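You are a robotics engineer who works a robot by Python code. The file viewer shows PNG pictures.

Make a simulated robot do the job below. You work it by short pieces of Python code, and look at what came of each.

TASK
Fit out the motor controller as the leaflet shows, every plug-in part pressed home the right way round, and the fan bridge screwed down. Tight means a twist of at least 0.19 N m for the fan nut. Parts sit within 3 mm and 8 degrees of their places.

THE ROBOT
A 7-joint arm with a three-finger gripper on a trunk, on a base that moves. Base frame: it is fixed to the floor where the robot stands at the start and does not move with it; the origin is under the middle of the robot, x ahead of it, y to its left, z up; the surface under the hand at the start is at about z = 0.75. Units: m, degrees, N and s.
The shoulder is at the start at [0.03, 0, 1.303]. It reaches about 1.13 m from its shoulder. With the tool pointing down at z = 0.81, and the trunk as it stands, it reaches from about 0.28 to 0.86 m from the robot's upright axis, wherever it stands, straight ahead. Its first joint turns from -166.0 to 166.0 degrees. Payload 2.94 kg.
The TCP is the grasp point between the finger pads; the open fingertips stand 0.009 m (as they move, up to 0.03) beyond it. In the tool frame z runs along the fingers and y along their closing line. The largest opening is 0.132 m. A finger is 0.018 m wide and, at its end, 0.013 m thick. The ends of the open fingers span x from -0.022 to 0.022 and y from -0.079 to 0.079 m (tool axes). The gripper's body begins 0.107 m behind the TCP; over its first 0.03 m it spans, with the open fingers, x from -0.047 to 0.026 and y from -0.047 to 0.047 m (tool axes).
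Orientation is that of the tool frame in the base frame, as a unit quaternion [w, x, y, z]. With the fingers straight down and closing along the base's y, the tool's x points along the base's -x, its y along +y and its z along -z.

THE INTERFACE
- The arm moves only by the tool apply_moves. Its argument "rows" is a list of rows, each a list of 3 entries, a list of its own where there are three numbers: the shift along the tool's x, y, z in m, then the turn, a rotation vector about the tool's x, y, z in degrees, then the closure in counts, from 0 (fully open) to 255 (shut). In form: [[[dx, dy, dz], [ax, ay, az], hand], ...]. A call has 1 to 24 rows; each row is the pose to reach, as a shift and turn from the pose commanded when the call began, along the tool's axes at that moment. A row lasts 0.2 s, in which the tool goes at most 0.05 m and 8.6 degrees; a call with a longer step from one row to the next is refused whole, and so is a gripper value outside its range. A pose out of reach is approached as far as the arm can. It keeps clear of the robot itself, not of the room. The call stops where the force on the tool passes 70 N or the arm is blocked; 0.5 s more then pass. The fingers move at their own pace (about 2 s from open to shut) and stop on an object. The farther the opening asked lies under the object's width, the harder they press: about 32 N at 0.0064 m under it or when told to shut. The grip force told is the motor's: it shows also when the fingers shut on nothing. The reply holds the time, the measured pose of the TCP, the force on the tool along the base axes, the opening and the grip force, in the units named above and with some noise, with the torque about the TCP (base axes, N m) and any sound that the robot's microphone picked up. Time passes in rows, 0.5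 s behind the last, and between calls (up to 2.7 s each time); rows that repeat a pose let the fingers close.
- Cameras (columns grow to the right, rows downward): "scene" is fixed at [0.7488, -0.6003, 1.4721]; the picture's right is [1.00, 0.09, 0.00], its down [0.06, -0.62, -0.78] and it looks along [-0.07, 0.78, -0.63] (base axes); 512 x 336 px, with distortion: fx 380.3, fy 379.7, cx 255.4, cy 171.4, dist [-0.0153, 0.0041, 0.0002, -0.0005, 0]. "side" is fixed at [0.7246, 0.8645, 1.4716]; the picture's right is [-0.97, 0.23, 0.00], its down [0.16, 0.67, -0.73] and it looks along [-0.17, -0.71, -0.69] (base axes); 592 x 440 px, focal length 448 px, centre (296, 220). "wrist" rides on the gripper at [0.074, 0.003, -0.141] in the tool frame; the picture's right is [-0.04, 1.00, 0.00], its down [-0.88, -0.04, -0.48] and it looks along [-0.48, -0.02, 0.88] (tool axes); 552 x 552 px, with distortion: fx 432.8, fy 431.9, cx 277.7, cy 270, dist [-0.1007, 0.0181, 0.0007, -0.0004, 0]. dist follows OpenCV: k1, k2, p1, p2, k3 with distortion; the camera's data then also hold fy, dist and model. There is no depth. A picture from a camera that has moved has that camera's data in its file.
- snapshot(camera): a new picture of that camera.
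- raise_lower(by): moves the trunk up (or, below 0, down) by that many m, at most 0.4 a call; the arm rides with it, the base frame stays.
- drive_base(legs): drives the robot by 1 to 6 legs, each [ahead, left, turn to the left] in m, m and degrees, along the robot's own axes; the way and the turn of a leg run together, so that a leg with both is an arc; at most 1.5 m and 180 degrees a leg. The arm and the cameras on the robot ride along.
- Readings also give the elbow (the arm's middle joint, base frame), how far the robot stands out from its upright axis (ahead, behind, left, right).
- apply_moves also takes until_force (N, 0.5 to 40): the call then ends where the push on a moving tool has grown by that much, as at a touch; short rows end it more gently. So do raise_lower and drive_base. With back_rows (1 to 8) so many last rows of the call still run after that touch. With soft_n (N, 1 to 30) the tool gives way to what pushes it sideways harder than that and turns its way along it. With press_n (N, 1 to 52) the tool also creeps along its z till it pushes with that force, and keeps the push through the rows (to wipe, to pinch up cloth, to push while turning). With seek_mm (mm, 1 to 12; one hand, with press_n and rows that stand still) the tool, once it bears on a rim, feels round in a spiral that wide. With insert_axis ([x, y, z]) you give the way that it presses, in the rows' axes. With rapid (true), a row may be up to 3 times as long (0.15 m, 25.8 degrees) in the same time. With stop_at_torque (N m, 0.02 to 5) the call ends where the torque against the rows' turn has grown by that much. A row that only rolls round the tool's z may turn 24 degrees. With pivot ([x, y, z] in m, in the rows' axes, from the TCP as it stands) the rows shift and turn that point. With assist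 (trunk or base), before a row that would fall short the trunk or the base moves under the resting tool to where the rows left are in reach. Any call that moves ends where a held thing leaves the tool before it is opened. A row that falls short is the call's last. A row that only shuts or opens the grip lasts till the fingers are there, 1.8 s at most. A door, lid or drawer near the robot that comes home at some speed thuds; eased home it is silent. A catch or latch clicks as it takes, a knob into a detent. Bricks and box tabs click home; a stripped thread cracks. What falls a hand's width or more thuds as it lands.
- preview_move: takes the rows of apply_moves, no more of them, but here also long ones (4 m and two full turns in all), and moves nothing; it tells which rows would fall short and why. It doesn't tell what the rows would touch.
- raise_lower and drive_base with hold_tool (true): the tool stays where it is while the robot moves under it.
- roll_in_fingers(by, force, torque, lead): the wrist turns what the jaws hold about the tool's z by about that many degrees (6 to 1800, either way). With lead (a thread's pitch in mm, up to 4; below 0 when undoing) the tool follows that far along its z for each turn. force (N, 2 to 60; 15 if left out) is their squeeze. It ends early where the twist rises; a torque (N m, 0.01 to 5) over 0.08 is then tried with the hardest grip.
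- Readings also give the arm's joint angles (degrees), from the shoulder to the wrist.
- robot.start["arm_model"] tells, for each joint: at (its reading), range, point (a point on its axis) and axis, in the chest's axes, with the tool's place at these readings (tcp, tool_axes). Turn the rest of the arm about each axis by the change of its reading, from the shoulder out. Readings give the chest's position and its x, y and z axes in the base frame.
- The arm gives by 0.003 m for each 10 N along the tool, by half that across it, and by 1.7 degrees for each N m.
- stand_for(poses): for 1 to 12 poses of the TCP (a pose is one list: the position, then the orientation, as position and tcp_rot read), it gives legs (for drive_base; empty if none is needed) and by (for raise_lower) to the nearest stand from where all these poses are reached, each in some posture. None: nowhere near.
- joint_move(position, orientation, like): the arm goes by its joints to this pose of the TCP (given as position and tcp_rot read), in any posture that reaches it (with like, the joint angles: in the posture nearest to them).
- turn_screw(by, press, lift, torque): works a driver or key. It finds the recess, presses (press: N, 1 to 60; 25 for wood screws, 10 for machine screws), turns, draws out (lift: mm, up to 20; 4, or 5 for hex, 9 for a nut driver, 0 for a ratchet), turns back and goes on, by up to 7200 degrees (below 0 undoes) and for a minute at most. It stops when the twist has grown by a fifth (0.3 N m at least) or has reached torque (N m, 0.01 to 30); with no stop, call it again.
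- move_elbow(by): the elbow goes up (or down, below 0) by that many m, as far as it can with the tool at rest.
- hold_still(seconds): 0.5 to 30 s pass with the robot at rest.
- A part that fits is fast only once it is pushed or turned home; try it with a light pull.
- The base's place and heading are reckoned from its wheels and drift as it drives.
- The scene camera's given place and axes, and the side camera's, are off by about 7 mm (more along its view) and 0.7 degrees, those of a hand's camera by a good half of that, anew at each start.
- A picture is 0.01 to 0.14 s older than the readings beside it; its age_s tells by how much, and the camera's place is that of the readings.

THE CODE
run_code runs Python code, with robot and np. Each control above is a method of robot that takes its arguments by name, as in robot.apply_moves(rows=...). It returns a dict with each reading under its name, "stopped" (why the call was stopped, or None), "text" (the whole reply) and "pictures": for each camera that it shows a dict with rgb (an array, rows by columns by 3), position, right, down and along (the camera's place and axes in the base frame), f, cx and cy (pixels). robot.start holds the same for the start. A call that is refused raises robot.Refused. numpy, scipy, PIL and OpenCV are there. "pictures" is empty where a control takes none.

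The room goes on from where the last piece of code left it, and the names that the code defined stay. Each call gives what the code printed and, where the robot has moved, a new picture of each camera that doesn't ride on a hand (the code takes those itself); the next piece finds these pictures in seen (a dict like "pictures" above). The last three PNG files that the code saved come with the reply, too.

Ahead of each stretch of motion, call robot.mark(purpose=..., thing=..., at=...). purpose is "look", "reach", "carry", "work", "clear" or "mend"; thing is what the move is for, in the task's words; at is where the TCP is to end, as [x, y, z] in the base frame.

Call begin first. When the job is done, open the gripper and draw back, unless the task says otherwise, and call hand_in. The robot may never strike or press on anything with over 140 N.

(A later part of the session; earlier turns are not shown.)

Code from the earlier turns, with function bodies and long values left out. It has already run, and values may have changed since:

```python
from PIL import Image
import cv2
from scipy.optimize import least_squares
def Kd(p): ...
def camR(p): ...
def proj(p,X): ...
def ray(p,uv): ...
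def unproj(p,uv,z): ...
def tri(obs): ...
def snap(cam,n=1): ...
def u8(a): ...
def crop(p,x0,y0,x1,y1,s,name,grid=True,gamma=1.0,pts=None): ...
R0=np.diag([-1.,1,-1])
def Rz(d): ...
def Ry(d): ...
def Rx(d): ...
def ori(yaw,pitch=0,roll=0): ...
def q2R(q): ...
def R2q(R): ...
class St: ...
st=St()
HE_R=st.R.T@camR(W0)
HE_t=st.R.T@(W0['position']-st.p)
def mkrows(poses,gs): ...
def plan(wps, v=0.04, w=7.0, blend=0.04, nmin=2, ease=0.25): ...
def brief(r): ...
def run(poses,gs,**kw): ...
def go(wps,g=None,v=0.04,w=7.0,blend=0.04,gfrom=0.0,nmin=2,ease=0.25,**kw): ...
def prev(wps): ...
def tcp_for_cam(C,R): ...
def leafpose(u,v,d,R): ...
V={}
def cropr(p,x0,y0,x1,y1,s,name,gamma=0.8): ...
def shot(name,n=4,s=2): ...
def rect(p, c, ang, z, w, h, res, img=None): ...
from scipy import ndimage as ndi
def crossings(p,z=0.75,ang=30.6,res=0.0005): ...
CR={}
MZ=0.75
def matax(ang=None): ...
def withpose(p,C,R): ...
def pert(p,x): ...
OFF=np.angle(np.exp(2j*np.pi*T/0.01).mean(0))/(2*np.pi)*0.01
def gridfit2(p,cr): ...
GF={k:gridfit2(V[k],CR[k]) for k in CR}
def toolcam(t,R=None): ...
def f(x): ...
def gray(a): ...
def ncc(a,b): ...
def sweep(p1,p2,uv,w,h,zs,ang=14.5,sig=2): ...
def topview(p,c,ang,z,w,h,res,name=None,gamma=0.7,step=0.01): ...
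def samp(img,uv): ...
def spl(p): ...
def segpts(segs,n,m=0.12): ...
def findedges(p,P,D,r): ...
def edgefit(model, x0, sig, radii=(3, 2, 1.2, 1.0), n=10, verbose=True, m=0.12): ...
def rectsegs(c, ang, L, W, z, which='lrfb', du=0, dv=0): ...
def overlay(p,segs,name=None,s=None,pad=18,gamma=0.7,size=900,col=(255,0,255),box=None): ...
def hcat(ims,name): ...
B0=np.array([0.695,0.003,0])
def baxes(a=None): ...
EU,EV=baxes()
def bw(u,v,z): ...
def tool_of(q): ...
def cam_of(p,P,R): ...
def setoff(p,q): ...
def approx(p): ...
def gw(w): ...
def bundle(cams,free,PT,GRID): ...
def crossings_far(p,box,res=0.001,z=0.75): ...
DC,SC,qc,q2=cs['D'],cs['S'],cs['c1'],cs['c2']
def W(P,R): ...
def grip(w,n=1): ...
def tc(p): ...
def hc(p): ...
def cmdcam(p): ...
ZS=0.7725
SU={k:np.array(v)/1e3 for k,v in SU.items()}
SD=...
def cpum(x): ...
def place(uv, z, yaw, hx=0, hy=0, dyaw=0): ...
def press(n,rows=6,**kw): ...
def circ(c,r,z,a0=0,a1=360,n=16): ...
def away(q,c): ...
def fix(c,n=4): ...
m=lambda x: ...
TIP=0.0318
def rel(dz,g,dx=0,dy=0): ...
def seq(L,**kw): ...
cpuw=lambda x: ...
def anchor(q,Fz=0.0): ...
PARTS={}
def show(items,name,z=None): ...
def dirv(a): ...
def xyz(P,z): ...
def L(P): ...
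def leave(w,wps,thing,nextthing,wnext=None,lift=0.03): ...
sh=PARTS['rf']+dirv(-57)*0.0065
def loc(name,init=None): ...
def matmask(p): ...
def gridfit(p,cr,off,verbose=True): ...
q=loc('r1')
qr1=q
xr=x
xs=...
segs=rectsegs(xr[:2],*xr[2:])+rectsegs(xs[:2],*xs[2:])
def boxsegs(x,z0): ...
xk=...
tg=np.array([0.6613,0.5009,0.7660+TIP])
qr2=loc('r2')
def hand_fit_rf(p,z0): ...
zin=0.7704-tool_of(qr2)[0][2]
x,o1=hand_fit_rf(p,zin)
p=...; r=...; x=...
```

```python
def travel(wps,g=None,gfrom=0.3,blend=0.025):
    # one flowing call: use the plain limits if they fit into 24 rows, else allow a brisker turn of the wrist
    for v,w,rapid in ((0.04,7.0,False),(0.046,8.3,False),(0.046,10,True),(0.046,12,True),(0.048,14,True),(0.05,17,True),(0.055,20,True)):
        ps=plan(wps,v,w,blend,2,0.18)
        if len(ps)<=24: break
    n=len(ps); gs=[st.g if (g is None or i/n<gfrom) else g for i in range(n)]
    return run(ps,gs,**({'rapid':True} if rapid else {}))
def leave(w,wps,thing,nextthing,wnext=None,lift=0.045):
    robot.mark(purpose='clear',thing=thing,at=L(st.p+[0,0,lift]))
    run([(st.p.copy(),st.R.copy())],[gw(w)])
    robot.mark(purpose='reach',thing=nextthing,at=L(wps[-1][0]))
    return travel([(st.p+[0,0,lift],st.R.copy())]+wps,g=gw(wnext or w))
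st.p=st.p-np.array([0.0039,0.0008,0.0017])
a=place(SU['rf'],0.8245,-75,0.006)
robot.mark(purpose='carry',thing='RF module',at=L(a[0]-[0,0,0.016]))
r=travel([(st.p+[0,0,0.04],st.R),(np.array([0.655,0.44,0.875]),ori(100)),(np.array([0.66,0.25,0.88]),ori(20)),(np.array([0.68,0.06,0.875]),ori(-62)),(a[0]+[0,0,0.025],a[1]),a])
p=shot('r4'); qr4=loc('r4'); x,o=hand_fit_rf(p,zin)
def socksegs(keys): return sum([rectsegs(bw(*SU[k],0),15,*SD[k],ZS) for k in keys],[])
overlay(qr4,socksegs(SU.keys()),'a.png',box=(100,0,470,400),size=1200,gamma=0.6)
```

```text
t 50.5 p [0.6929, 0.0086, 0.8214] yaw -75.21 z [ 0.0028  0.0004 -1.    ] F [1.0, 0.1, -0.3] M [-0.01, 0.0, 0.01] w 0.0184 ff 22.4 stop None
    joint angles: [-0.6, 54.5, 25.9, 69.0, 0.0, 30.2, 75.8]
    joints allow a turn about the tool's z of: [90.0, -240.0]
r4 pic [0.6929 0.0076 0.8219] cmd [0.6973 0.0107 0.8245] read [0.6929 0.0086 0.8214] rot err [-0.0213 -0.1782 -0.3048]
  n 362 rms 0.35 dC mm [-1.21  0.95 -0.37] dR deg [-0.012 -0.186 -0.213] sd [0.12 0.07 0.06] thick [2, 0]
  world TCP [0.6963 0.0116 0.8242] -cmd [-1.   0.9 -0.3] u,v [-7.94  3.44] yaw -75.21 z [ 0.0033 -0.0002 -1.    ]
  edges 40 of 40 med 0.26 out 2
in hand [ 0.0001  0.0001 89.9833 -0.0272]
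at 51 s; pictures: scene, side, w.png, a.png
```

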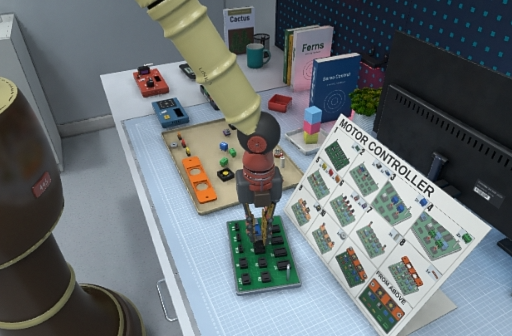

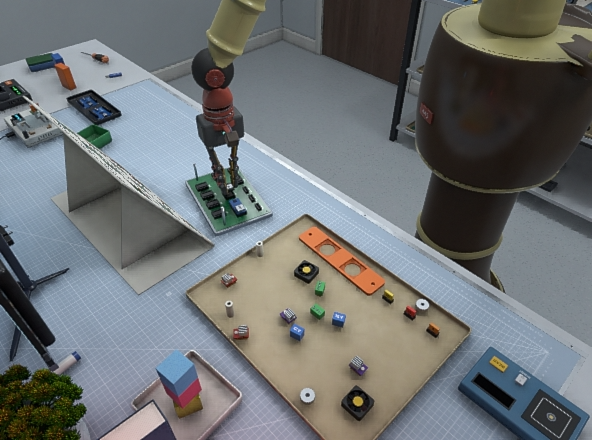

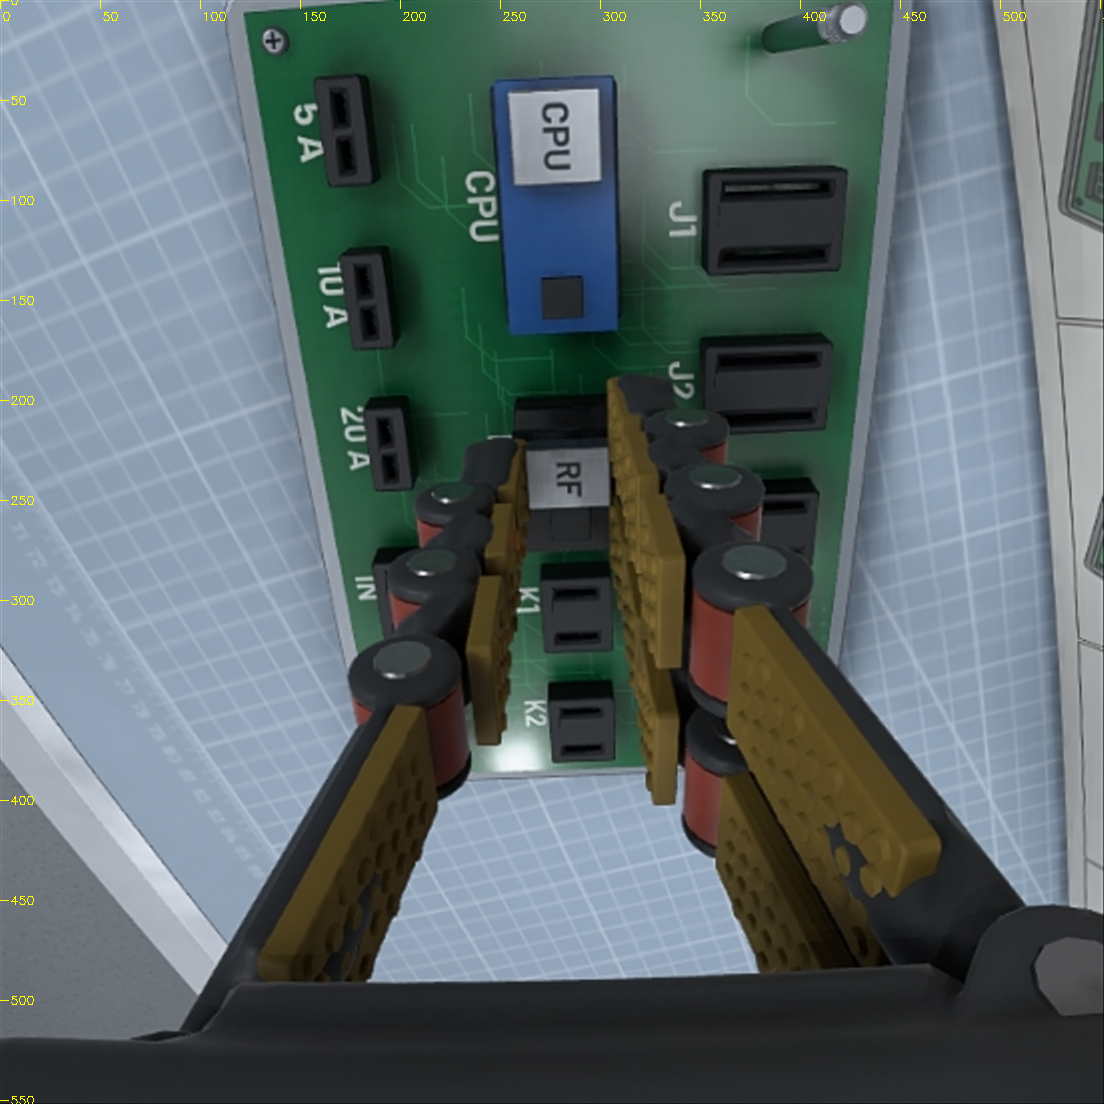

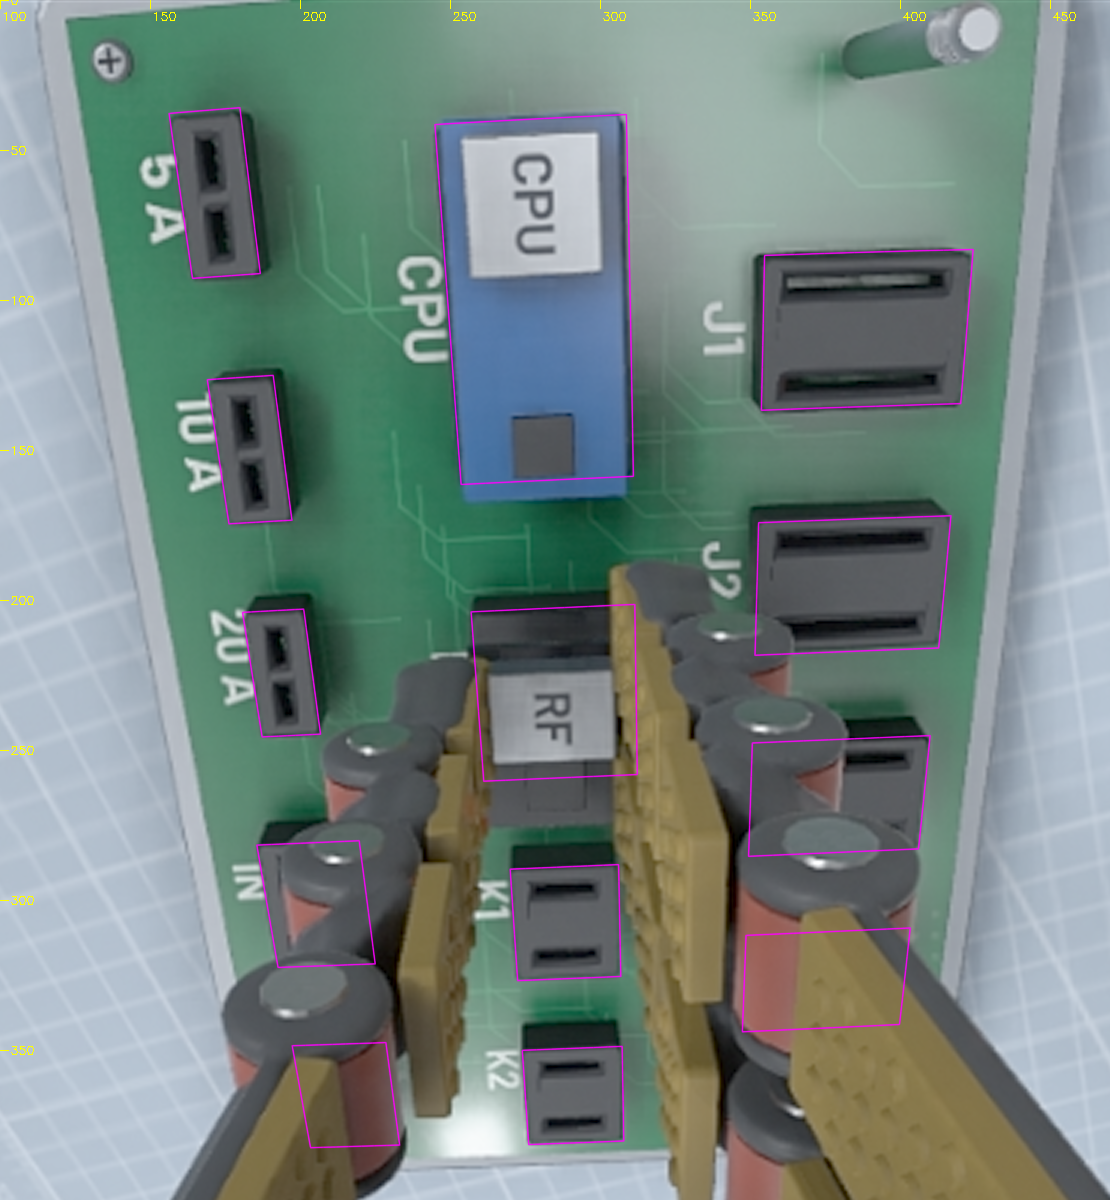

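```python
def insert(key,yaw,hx,hy,zpin,thing,dyaw=0,force=22,rows=9,name='i'):
    a=place(SU[key],ZS-zpin+0.001,yaw,hx,hy,dyaw)
    robot.mark(purpose='carry',thing=thing,at=L(a[0]))
    go([(a[0]+[0,0,0.003],a[1]),a],v=0.004,blend=0.002)
    robot.mark(purpose='work',thing=thing,at=L(a[0]-[0,0,0.008]))
    r=press(force,rows); p=shot(name,s=0); q=loc(name)
    print('  pin tips below socket top (if no slip): %.1f mm'%((ZS-(tool_of(q)[0][2]+zpin))*1e3))
    return r,q
def pull(r,name='pl',extra=0.0016):
    Fz=r['contact_force'][2]; d=0.00039*Fz+extra
    r=seq([rel(d*0.5,st.g),rel(d*0.9,st.g),rel(d,st.g),rel(d,st.g),rel(d,st.g)])
    p=shot(name,s=0); q=loc(name); return r,q
anchor(qr4)
r,q=insert('rf',-75,0.006,0.0001,-0.0431,'RF module',name='r5')
x,o=hand_fit_rf(V['r5'],zin); Image.fromarray(o).save('a.png')
```

```text
t 51.4 p [0.6934, 0.0069, 0.814] yaw -75.21 z [ 0.0016 -0.0012 -1.    ] F [-0.3, -0.3, 0.0] M [0.01, 0.01, -0.02] w 0.0184 ff 22.7 stop None
    joint angles: [-0.5, 55.5, 25.8, 68.3, 0.0, 30.0, 75.7]
    joints allow a turn about the tool's z of: [90.0, -240.0]
t 53.4 p [0.6943, 0.0057, 0.8073] yaw -74.63 z [-0.0064  0.0049 -1.    ] F [-7.6, -1.3, 22.8] M [-0.05, 0.2, -0.01] w 0.0184 ff 22.0 stop None
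    mean force: [-5.08, -1.56, 16.53]
    joint angles: [-0.3, 57.4, 25.3, 66.5, 0.5, 31.0, 74.6]
    joints allow a turn about the tool's z of: [90.0, -240.0]
    heard: snap
r5 pic [0.6944 0.0059 0.8066] cmd [0.6943 0.0057 0.8073] read [0.6943 0.0057 0.8073] rot err [-0.0527 -0.0364 -0.1064]
  n 316 rms 0.37 dC mm [2.83 4.8  2.14] dR deg [-0.005 -0.139 -0.108] sd [0.13 0.08 0.06] thick [2, 0]
  world TCP [0.6973 0.0105 0.8095] -cmd [3.  4.8 2.2] u,v [-6.59  4.19] yaw -74.74 z [-0.0039  0.0048 -1.    ]
  pin tips below socket top (if no slip): 6.1 mm
  edges 40 of 40 med 0.24 out 4
in hand [ 0.0001  0.0001 90.1586 -0.0272]
at 53 s; pictures: scene, side, a.png
```

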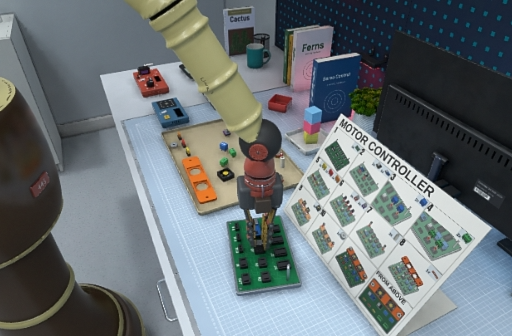

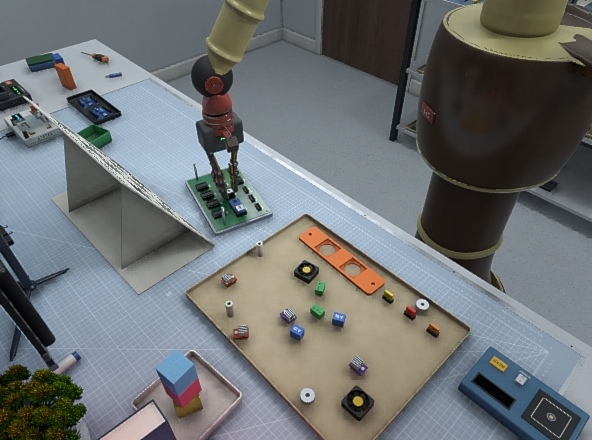

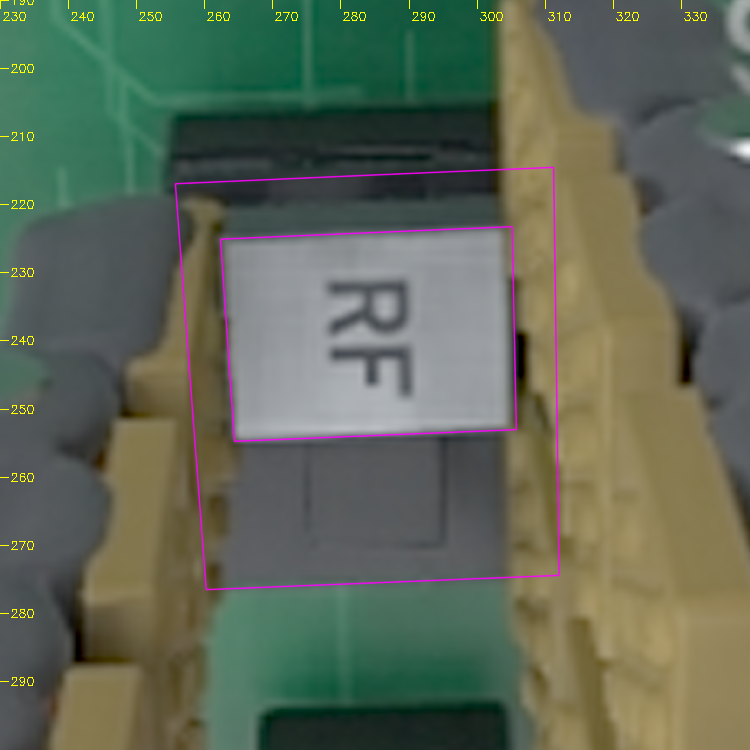

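```python
z_in=tool_of(q)[0][2]
r,q=pull(r,'r6')
held=r['mean force'][2]<-1.2 and tool_of(q)[0][2]-z_in<0.001
print('held',held)
if held:
    anchor(q,r['mean force'][2])
    kb=np.array([0.6272,0.4265,0])
    r=leave(0.027,[(np.array([0.68,0.06,0.868]),ori(-72)),(xyz(kb,0.868)+[0,-0.03,0],ori(-46)),(xyz(kb,0.826),ori(-44))],'RF module','relay',wnext=0.028)
    p=shot('k1'); q=loc('k1')
```

```text
t 54.5 p [0.6941, 0.0057, 0.8074] yaw -74.73 z [-0.0032  0.0024 -1.    ] F [0.5, -3.8, -2.5] M [-0.02, 0.0, 0.02] w 0.0184 ff 22.7 stop None
    mean force: [-0.02, -3.76, -1.75]
    joint angles: [-0.4, 56.3, 25.8, 67.6, 0.5, 30.0, 74.7]
    joints allow a turn about the tool's z of: [90.0, -240.0]
r6 pic [0.6933 0.0065 0.808 ] cmd [0.6943 0.0057 0.8178] read [0.6941 0.0057 0.8074] rot err [-0.0154 -0.2805 -0.1232]
  n 53 rms 0.74 dC mm [-4.62  4.52  0.2 ] dR deg [-0.136 -0.744  0.103] sd [0.73 0.42 0.3 ] thick [2, 4]
  world TCP [0.6917 0.0099 0.8184] -cmd [-2.6  4.2  0.6] u,v [-7.54 -1.43] yaw -74.53 z [ 0.0066  0.0025 -1.    ]
held False
at 55 s; pictures: scene, side
```

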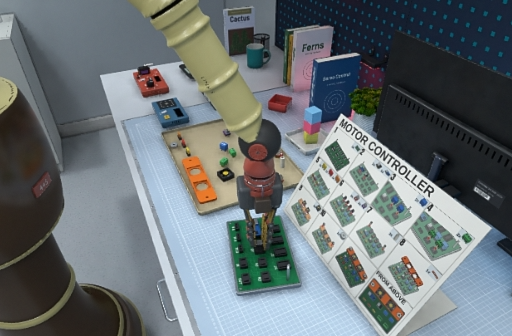

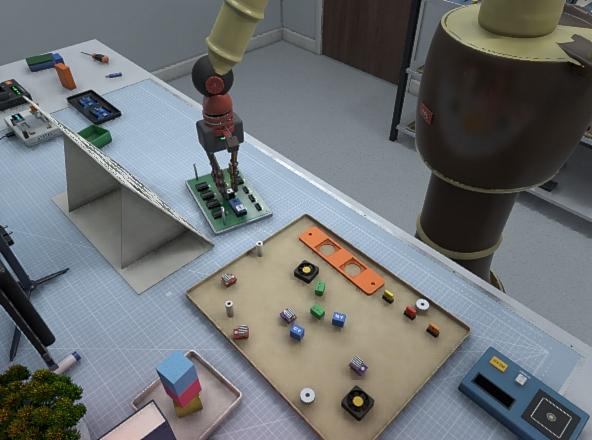

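```python
def loc(name,init=None,dP=None):
    p=V[name]; best=None
    for dp in ([st.dP] if dP is None else [dP])+[np.array([0.004,0.0035,0.0022]),np.array([0.007,0.004,0.0025])]:
        q=cam_of(p,p['pt']+dp,p['Rt']) if init is None else init
        cr=crossings(q); gq=gridfit(q,cr,OFF,verbose=False)
        good=gq[3]==[2,0]; sc=len(gq[1])*(1 if good else 0.5)
        if best is None or sc>best[0]: best=(sc,gq,cr)
        if good and len(gq[1])>80: break
    sc,gq,CR[name]=best; GF[name]=gq[:3]; q=gq[0]
    P,R=tool_of(q)
    if len(gq[1])>60: st.dP=P-p['pt']
    print('  grid',len(gq[1]),gq[3],'world TCP',P,'-cmd',np.round((P-st.p)*1e3,1),'-pic',np.round((P-p['pt'])*1e3,1),'u,v',np.round([(P-B0)@EU*1e3,(P-B0)@EV*1e3],2),'yaw %.2f'%np.degrees(np.arctan2(-R[1,0],-R[0,0])),'z',R[:,2]); return q
def anchor(q,F=(0,0,0)):
    P,R=tool_of(q); new=P-np.array([0.00015,0.00015,0.00039])*np.array(F); st.shift=new-st.p; st.p=new; st.R=R
q=loc('r6',dP=np.array([0.003,0.0045,0.0025]))
held=r['mean force'][2]<-1.2 and tool_of(q)[0][2]-z_in<0.001
print('held',held)
if held:
    anchor(q,r['mean force'])
    kb=np.array([0.6272,0.4265,0])
    r=leave(0.027,[(np.array([0.68,0.06,0.868]),ori(-72)),(xyz(kb,0.868)+[0,-0.03,0],ori(-46)),(xyz(kb,0.826),ori(-44))],'RF module','relay',wnext=0.028)
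    p=shot('k1'); q=loc('k1')
```

```text
grid 319 [2, 0] world TCP [0.6972 0.0105 0.8095] -cmd [ 2.9  4.8 -8.2] -pic [3.9 3.9 1.6] u,v [-6.64  4.02] yaw -74.75 z [-0.0011  0.0046 -1.    ]
held True
t 56.1 p [0.6943, 0.0056, 0.8078] yaw -74.73 z [-0.0032  0.0024 -1.    ] F [0.4, 0.7, 0.1] M [0.01, -0.01, 0.0] w 0.0274 ff 0.1 stop None
    mean force: [-0.09, -1.02, -0.28]
    joint angles: [-0.3, 56.4, 25.8, 67.5, 0.5, 30.1, 74.6]
    joints allow a turn about the tool's z of: [90.0, -240.0]
t 59.4 p [0.6251, 0.4234, 0.8236] yaw -44.20 z [ 0.0019 -0.0008 -1.    ] F [0.3, 0.1, 0.5] M [-0.02, -0.01, 0.0] w 0.0274 ff 0.1 stop None
    joint angles: [-35.4, 62.7, 20.6, 57.0, 0.0, 39.2, 79.6]
    joints allow a turn about the tool's z of: [90.0, -250.0]
k1 pic [0.6263 0.4244 0.8249] cmd [0.6272 0.4265 0.826 ] read [0.6251 0.4234 0.8236] rot err [ 0.0596 -0.1564 -0.2102]
  grid 84 [2, 0] world TCP [0.6302 0.4266 0.8275] -cmd [3.  0.1 1.5] -pic [3.9 2.2 2.6] u,v [-425.95   47.09] yaw -44.41 z [-0.0007 -0.0005 -1.    ]
at 59 s; pictures: scene, side, w.png
```

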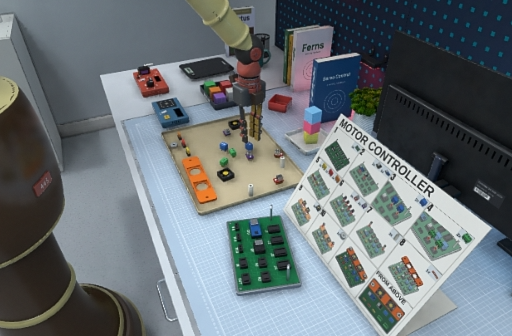

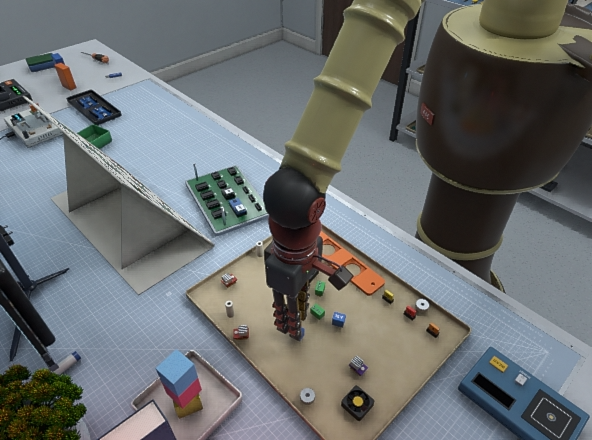

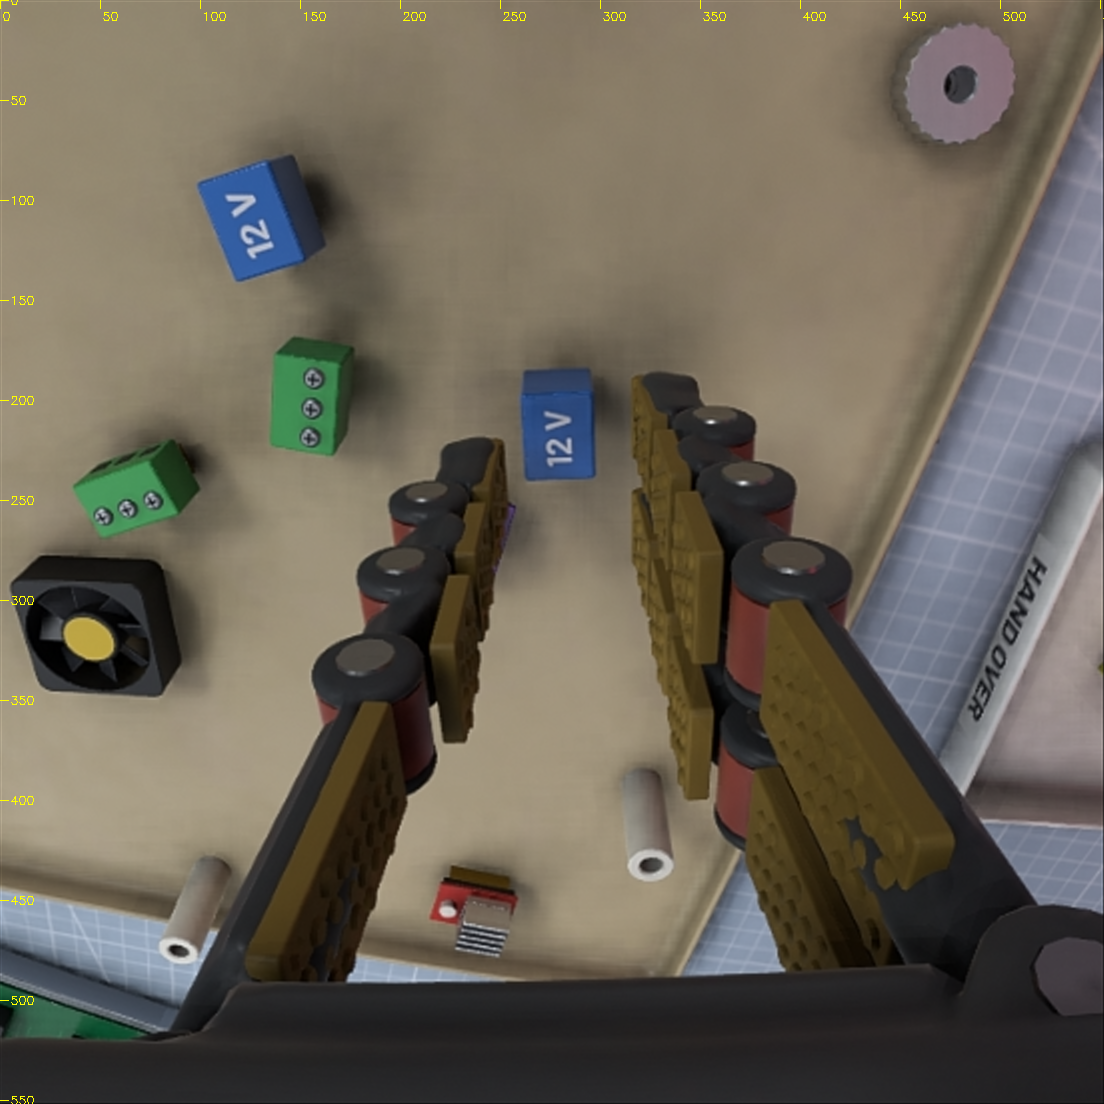

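```python
qk1=q
def vis_box(q,x,z0):
    # visible edges of a box: the top rim and the lower edges of the faces that look at the camera
    T=rectsegs(x[:2],*x[2:6]); B=rectsegs(x[:2],x[2],x[3],x[4],z0); out=list(T); c=np.array([x[0],x[1],0])
    for t,b in zip(T,B):
        mid=(b[0]+b[1])/2; n=xyz(mid,0)-c; n/=np.linalg.norm(n); d=q['position']-mid
        if n@d/np.linalg.norm(d)>0.12: out.append(b)
    return out
KD=(0.0213,0.0165,0.7808)
x=edgefit(lambda x:[(q,vis_box(q,np.r_[x,KD],0.7615))],[0.6272,0.4265,226],[.003,.003,3]); print(x); xkb=x
FIT={}
ims=[]
for k,x0 in (('k_a',[0.5462,0.4179,243,0.0213,0.0165,0.7808]),('t_b',[0.5788,0.3903,30,0.023,0.015,0.776]),('t_a',[0.5597,0.3376,-25,0.023,0.015,0.776])):
    x=edgefit(lambda x:[(qk1,vis_box(qk1,x,0.7615)),(DC,vis_box(DC,x,0.7615))],x0,[.003,.003,5,.002,.002,.003],radii=(3,2,1.5,1,1)); print(k,x); FIT[k]=x
    ims+=[overlay(qk1,boxsegs(x,0.7615),size=420,pad=8)]
ims+=[overlay(qk1,boxsegs(np.r_[xkb,KD],0.7615),size=420,pad=8)]
hcat(ims,'a.png')
```

```text
edges 50 of 50 med 0.33 out 2
[  0.6274   0.4264 225.6031]
  edges 100 of 100 med 0.17 out 2
k_a [  0.5459   0.4179 238.2652   0.0218   0.0163   0.7811]
  edges 119 of 120 med 0.15 out 5
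t_b [ 0.5787  0.39   32.7759  0.0236  0.0154  0.7767]
  edges 108 of 110 med 0.23 out 2
t_a [  0.5593   0.338  -29.4177   0.0234   0.0157   0.777 ]
at 59 s; pictures: a.png
```

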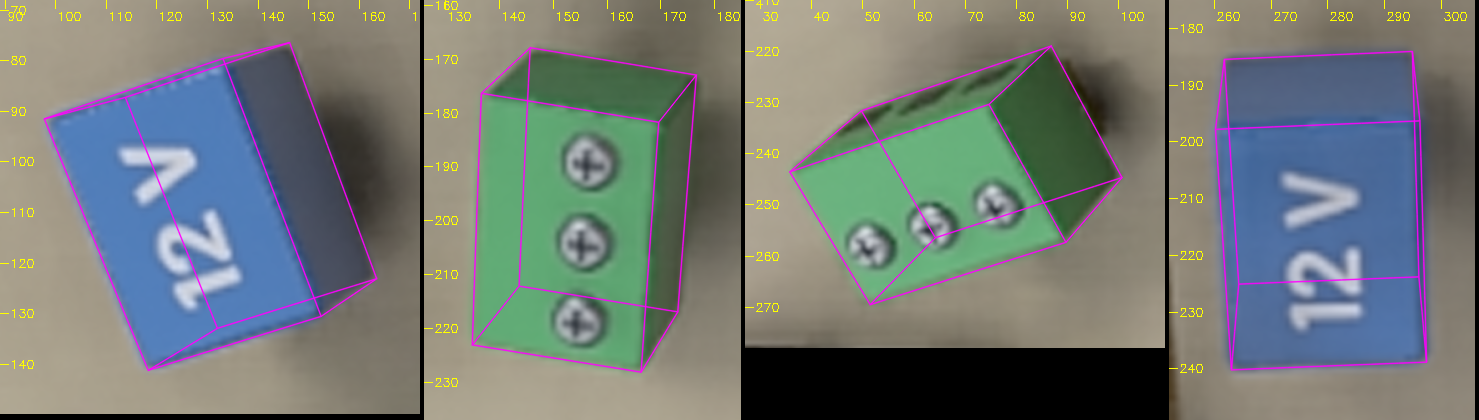

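```python
ZF=0.7545
def pick(c,yaw,ztip,wclose,thing,name):
    tg=np.array([c[0],c[1],ztip+TIP]); R=ori(yaw)
    robot.mark(purpose='reach',thing=thing,at=L(tg))
    dz=st.p[2]-tg[2]
    r=go([(tg+[0,0,dz*0.6],R),(tg,R)],v=0.008,blend=0.004,until_force=8)
    if r['stopped']: return r,None
    r=grip(wclose); p=shot(name,s=0); return r,loc(name)
def inhand_box(p,dims,ztcp,z0=0.7615,x0=(0,0,90),show='a.png',which='lr'):
    q=hc(p); zt=dims[2]-ztcp; zb=z0-ztcp
    def m(x):
        T=rectsegs(x[:2],x[2],dims[0],dims[1],zt,'lrfb'); B=rectsegs(x[:2],x[2],dims[0],dims[1],zb,'l')
        return [(q,T+B)]
    x=edgefit(m,x0,[.002,.002,1],radii=(3,2,1,1)); print('  in hand mm',np.round(x[:2]*1e3,2),'ang %.2f'%x[2])
    o=overlay(q,boxsegs(np.r_[x,dims[0],dims[1],zt],zb),size=700,pad=22,gamma=0.6)
    if show: Image.fromarray(o).save(show)
    return x
anchor(qk1); sh1=st.shift.copy()
r,q=pick(xkb,xkb[2]-270,0.767,0.009,'relay','k2')
KD=(0.0218,0.0163,0.7808); zt=tool_of(q)[0][2]; xh=inhand_box(V['k2'],KD,zt)
```

```text
t 61.3 p [0.6213, 0.4223, 0.7953] yaw -44.16 z [ 0.0034  0.003  -1.    ] F [-0.6, -0.5, -0.9] M [0.05, 0.0, 0.01] w 0.0274 ff 0.2 stop None
    joint angles: [-35.4, 65.7, 20.8, 55.2, 0.1, 37.7, 79.5]
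    joints allow a turn about the tool's z of: [90.0, -250.0]
t 62.2 p [0.6215, 0.4222, 0.795] yaw -44.16 z [ 0.0026  0.0011 -1.    ] F [0.7, -0.9, 0.1] M [0.0, 0.0, 0.0] w 0.0172 ff 23.7 stop None
    mean force: [-0.03, 0.18, 0.13]
    joint angles: [-35.4, 65.8, 20.7, 55.0, 0.1, 37.9, 79.5]
    joints allow a turn about the tool's z of: [90.0, -250.0]
k2 pic [0.6228 0.4227 0.7958] cmd [0.6274 0.4264 0.7988] read [0.6215 0.4222 0.795 ] rot err [ 0.2153 -0.0479  0.1231]
  grid 43 [2, 0] world TCP [0.6279 0.4266 0.7983] -cmd [ 0.5  0.1 -0.5] -pic [5.1 3.9 2.5] u,v [-426.49   44.81] yaw -44.13 z [-0.0007  0.0052 -1.    ]
  edges 49 of 50 med 0.25 out 6
  in hand mm [0.04 0.31] ang 89.94
at 62 s; pictures: scene, side, a.png
```

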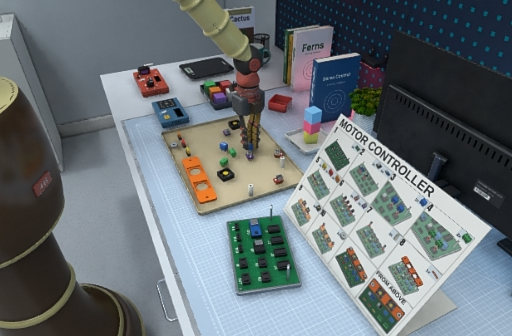

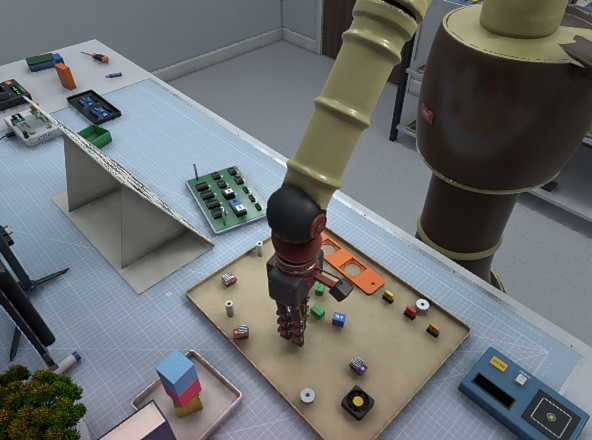

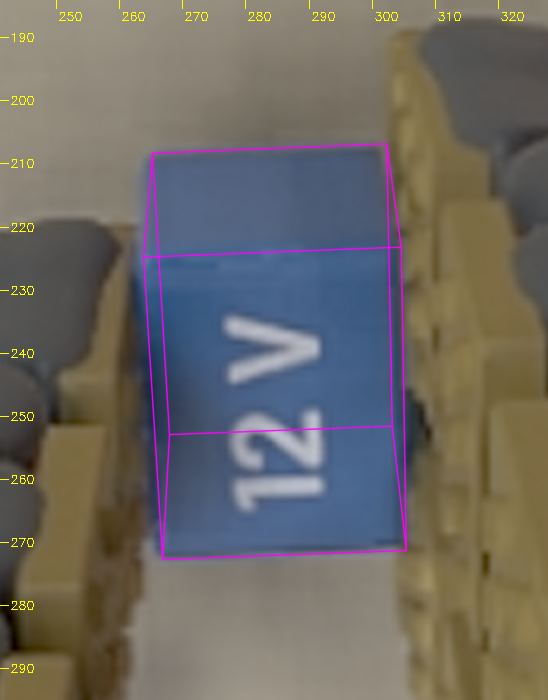

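```python
def carry(key,yaw,hx,hy,zpin,thing,name,yaw0,shift,dyaw=0,hov=0.009,ztr=0.88):
    st.p=st.p-shift
    a=place(SU[key],ZS-zpin+hov,yaw,hx,hy,dyaw); P0=st.p.copy(); y1=yaw-dyaw
    robot.mark(purpose='carry',thing=thing,at=L(a[0]-[0,0,hov+0.006]))
    w=[(P0+[0,0,0.04],st.R.copy())]
    for t,s in ((0.12,0.1),(0.5,0.5),(0.88,0.92)): w.append((xyz(P0+t*(a[0]-P0),ztr)-[0.02*(t==0.5),0,0],ori(yaw0+s*(y1-yaw0))))
    w+=[(a[0]+[0,0,0.025],a[1]),a]
    r=travel(w); p=shot(name,s=0); q=loc(name,dP=np.array([0.004,0.0035,0.0022])); return r,q
KD=(0.022,0.017,0.7808); zt=0.7985
r,q=carry('k1',105,0.0,0.0,ZF-zt,'relay','k3',-44,sh1)
xh=inhand_box(V['k3'],KD,zt,show=None)
def boardview(q,extra=[]): overlay(q,socksegs(SU.keys())+extra,'a.png',box=(130,60,450,360),size=900,gamma=0.6)
def handsegs(q,segs):
    P,R=tool_of(q); M=R@R0.T
    return [(P+M@a,P+M@b) for a,b in segs]
boardview(q,handsegs(q,boxsegs(np.r_[xh,KD[0],KD[1],KD[2]-zt],0.7615-zt)))
```

```text
t 67.5 p [0.7101, -0.0431, 0.8235] yaw 105.11 z [ 0.0012  0.0016 -1.    ] F [-0.5, 0.3, 0.0] M [0.01, 0.02, 0.0] w 0.0172 ff 24.0 stop None
    joint angles: [3.6, 55.8, 26.2, 64.7, 0.1, 33.0, -108.8]
    joints allow a turn about the tool's z of: [280.0, -60.0]
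k3 pic [ 0.7103 -0.0419  0.8237] cmd [ 0.7103 -0.0379  0.8255] read [ 0.7101 -0.0431  0.8235] rot err [-0.1193  0.0078  0.135 ]
  grid 370 [2, 0] world TCP [ 0.7137 -0.0388  0.8263] -cmd [ 3.4 -0.9  0.8] -pic [3.4 3.2 2.6] u,v [45.18  7.26] yaw 105.08 z [-0.001  -0.0013 -1.    ]
  edges 50 of 50 med 0.18 out 2
  in hand mm [0.18 0.13] ang 89.80
at 67 s; pictures: scene, side, a.png
```

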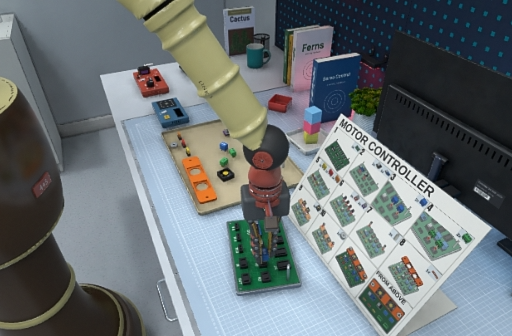

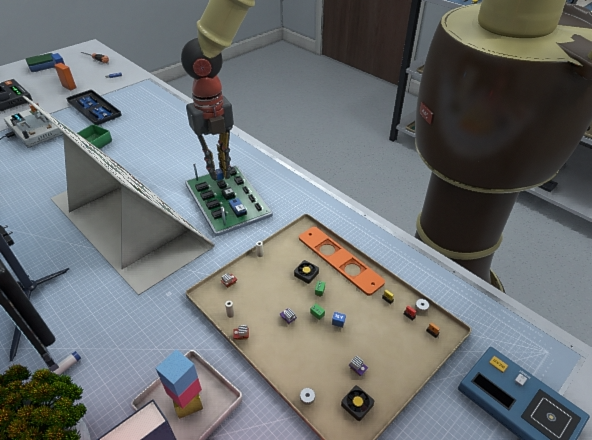

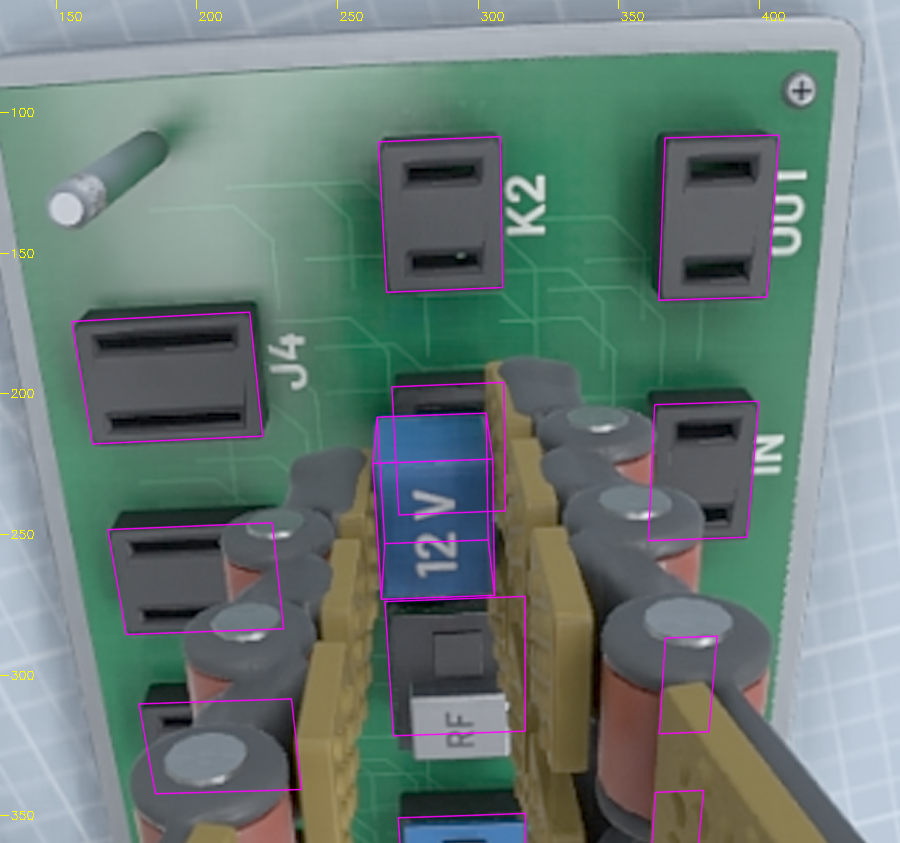

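```python
def insert(key,yaw,hx,hy,zpin,thing,dyaw=0,force=22,rows=9,name='i',tol=0.0006):
    a=place(SU[key],ZS-zpin+0.0012,yaw,hx,hy,dyaw)
    robot.mark(purpose='carry',thing=thing,at=L(a[0]))
    go([(a[0]+[0,0,0.003],a[1]),a],v=0.004,blend=0.002)
    shot(name+'a',s=0); q=loc(name+'a'); P,R=tool_of(q)
    pin=P+R@R0.T@[hx,hy,zpin]; e=(pin-bw(*SU[key],0))[:2]; print('  pin error mm',np.round(e*1e3,2))
    if np.linalg.norm(e)>tol:
        run([(st.p-np.r_[e,0.0003],st.R.copy())],[st.g])
        shot(name+'b',s=0); q=loc(name+'b'); P,R=tool_of(q)
        pin=P+R@R0.T@[hx,hy,zpin]; e=(pin-bw(*SU[key],0))[:2]; print('  pin error mm',np.round(e*1e3,2))
    robot.mark(purpose='work',thing=thing,at=L(a[0]-[0,0,0.008]))
    r=press(force,rows); p=shot(name,s=0); q=loc(name)
    print('  pin tips below socket top (if no slip): %.1f mm'%((ZS-(tool_of(q)[0][2]+zpin))*1e3))
    return r,q
def seat(key,yaw,hx,hy,zpin,thing,name,**kw):
    r,q=insert(key,yaw,hx,hy,zpin,thing,name=name,**kw)
    if 'snap' not in r['text']: print('NO SNAP'); return False,r,q
    z_in=tool_of(q)[0][2]; r,q=pull(r,name+'p',extra=0.0018)
    held=r['mean force'][2]<-1.0 and tool_of(q)[0][2]-z_in<0.001 and 'heard' not in r['text']; print('held',held)
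    anchor(q,r['mean force']); return held,r,q
import builtins
def shot(name,n=4,s=2):
    p=snap('wrist',n); p['Rt']=camR(p)@HE_R.T; p['pt']=p['position']-p['Rt']@HE_t; V[name]=p
    if s: crop(p,0,0,552,552,s,'w.png')
    return p
def brief(r):
    print('t',r['time_s'],'p',r['position'],'F',r['contact_force'],'mF',r.get('mean force'),'M',r['moment'],'w',r['gripper_width'],'ff',r['finger_force'],'j7',r['joint angles'][6],'stop',r['stopped'])
    known=('time_s','position','tcp_rot','contact_force','moment','gripper_width','finger_force','elbow','trunk travel','robot x','stands out','chest','joint','mean force','stopped in')
    for l in r['text'].split('\n'):
        if not l.startswith(known): print('   ',l)
anchor(q)
held,r,q=seat('k1',105,0.0001,0.0001,ZF-zt,'relay','k4')
boardview(q)
```

```text
t 68.5 p [0.7075, -0.0405, 0.8148] F [0.2, 1.8, 0.7] mF None M [0.15, 0.06, -0.01] w 0.0172 ff 23.9 j7 -108.7 stop None
  grid 349 [2, 0] world TCP [ 0.7108 -0.0381  0.8179] -cmd [ 0.4 -0.2  0.2] -pic [4.4 3.9 2.1] u,v [43.82  4.63] yaw 105.02 z [-0.0006 -0.0009 -1.    ]
  pin error mm [ 0.36 -0.21]
t 70.5 p [0.7071, -0.0408, 0.8067] F [-9.7, 2.4, 22.8] mF [-5.67, 2.25, 15.76] M [0.01, 0.32, 0.01] w 0.0172 ff 23.9 j7 -108.6 stop None
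    heard: snap
  grid 310 [2, 0] world TCP [ 0.7106 -0.0375  0.8095] -cmd [3.5 3.3 2.8] -pic [5.6 2.9 2.3] u,v [43.17  4.54] yaw 105.03 z [-0.0081 -0.0016 -1.    ]
  pin tips below socket top (if no slip): 7.0 mm
t 71.6 p [0.7069, -0.0409, 0.8067] F [-0.8, 2.4, -1.6] mF [-1.65, 2.08, -0.27] M [-0.01, 0.06, 0.01] w 0.0167 ff 23.8 j7 -108.7 stop None
  grid 307 [2, 0] world TCP [ 0.7104 -0.0375  0.8096] -cmd [ 3.3  3.3 -7.8] -pic [5.6 3.8 3.1] u,v [43.13  4.34] yaw 105.06 z [-0.0038 -0.0011 -1.    ]
held False
at 72 s; pictures: scene, side, a.png
```

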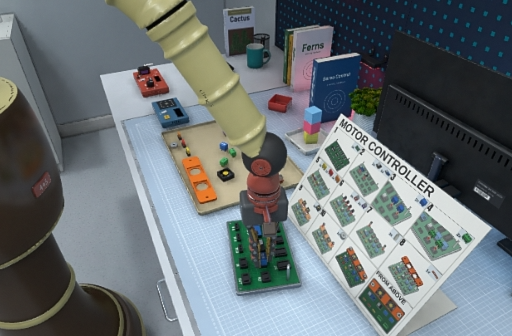

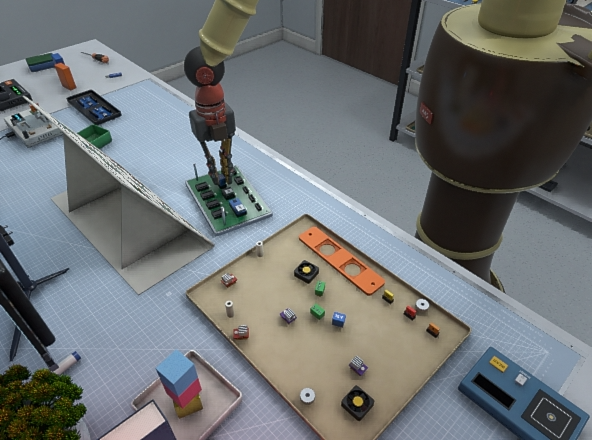

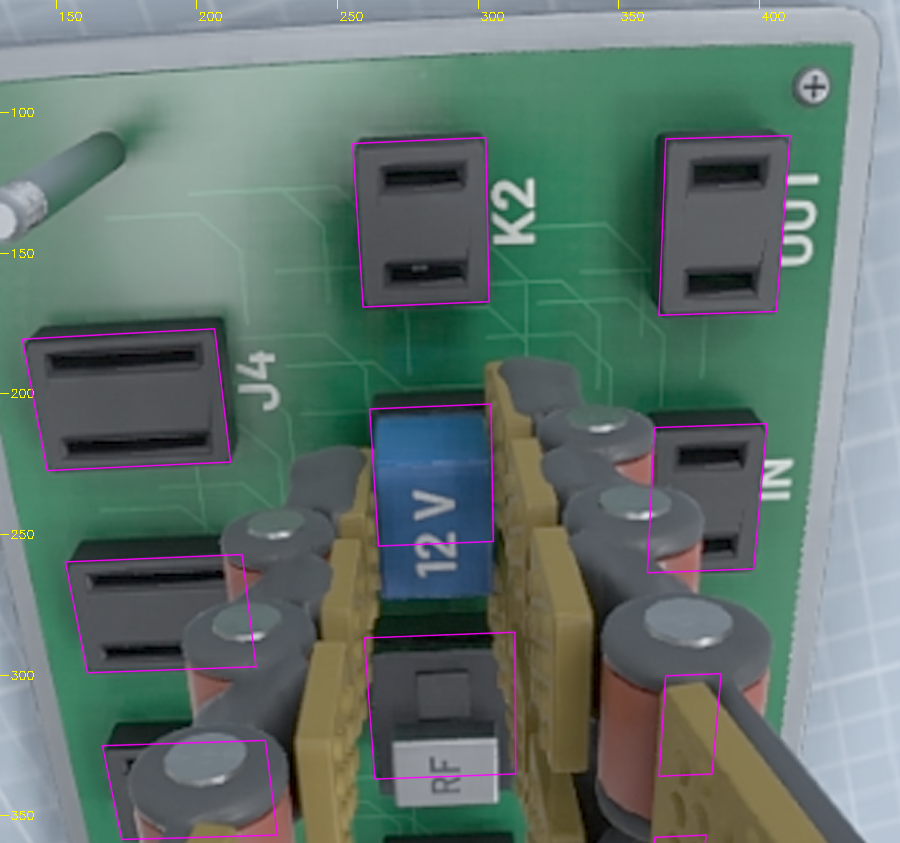

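```python
def pull(r,name='pl',extra=0.0026):
    Fz=r['contact_force'][2]; d=0.00039*Fz+0.0027
    r=seq([rel(d*0.55,st.g),rel(d,st.g),rel(d,st.g),rel(d,st.g),rel(d,st.g)])
    p=shot(name,s=0); q=loc(name); return r,q
z_in=tool_of(q)[0][2]
r=seq([rel(0.0012,st.g)]*3); shot('k5',s=0); q=loc('k5')
held=r['mean force'][2]<-1.2 and tool_of(q)[0][2]-z_in<0.001; print(held)
def fetch(c,yaw,zh,wopen,wnext,thing,nextthing,name,ztr=0.872):
    P0=st.p.copy(); y0=st.yaw; c=xyz(c,zh); w=[]
    for t,s in ((0.12,0.1),(0.5,0.55),(0.92,0.97)): w.append((xyz(P0+t*(c-P0),ztr)-[0.02*(t==0.5),0,0],ori(y0+s*(yaw-y0))))
    w.append((c,ori(yaw)))
    r=leave(wopen,w,thing,nextthing,wnext=wnext); st.yaw=yaw
    shot(name); return loc(name,dP=np.array([0.0045,0.003,0.0024]))
st.yaw=105
if held:
    anchor(q,r['mean force'])
    q=fetch(FIT['k_a'],-31.7,0.826,0.026,0.028,'relay','second relay','k6')
    x=edgefit(lambda x:[(q,vis_box(q,np.r_[x,KD],0.7615))],FIT['k_a'][:3],[.003,.003,3]); print(x,FIT['k_a'])
    overlay(q,boxsegs(np.r_[x,KD],0.7615),'a.png',size=600)
```

```text
t 72.3 p [0.7068, -0.0409, 0.8068] F [0.8, 2.8, -6.1] mF [0.64, 2.27, -5.09] M [0.07, 0.01, 0.0] w 0.0167 ff 24.3 j7 -108.9 stop None
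  grid 309 [2, 0] world TCP [ 0.7103 -0.0376  0.8097] -cmd [-0.3  0.3 -1.2] -pic [5.7 3.9 3.1] u,v [43.16  4.23] yaw 105.06 z [-0.0017  0.0004 -1.    ]
True
t 74.0 p [0.7071, -0.0403, 0.8072] F [-0.3, -0.9, -0.3] mF [-0.45, -0.19, -0.59] M [0.0, 0.01, -0.02] w 0.0261 ff 0.1 j7 -108.5 stop None
t 79.0 p [0.5412, 0.4138, 0.823] F [-0.2, -0.1, -0.4] mF None M [-0.03, -0.01, -0.03] w 0.0285 ff 0.0 j7 70.8 stop None
  grid 31 [2, 0] world TCP [0.5465 0.4191 0.8259] -cmd [ 0.7  1.2 -0.1] -pic [5.1 3.9 3.3] u,v [-440.35  -35.7 ] yaw -31.45 z [ 0.003   0.0019 -1.    ]
  edges 50 of 50 med 0.25 out 0
[  0.5459   0.4175 238.1061] [  0.5459   0.4179 238.2652   0.0218   0.0163   0.7811]
at 79 s; pictures: scene, side, w.png, a.png
```

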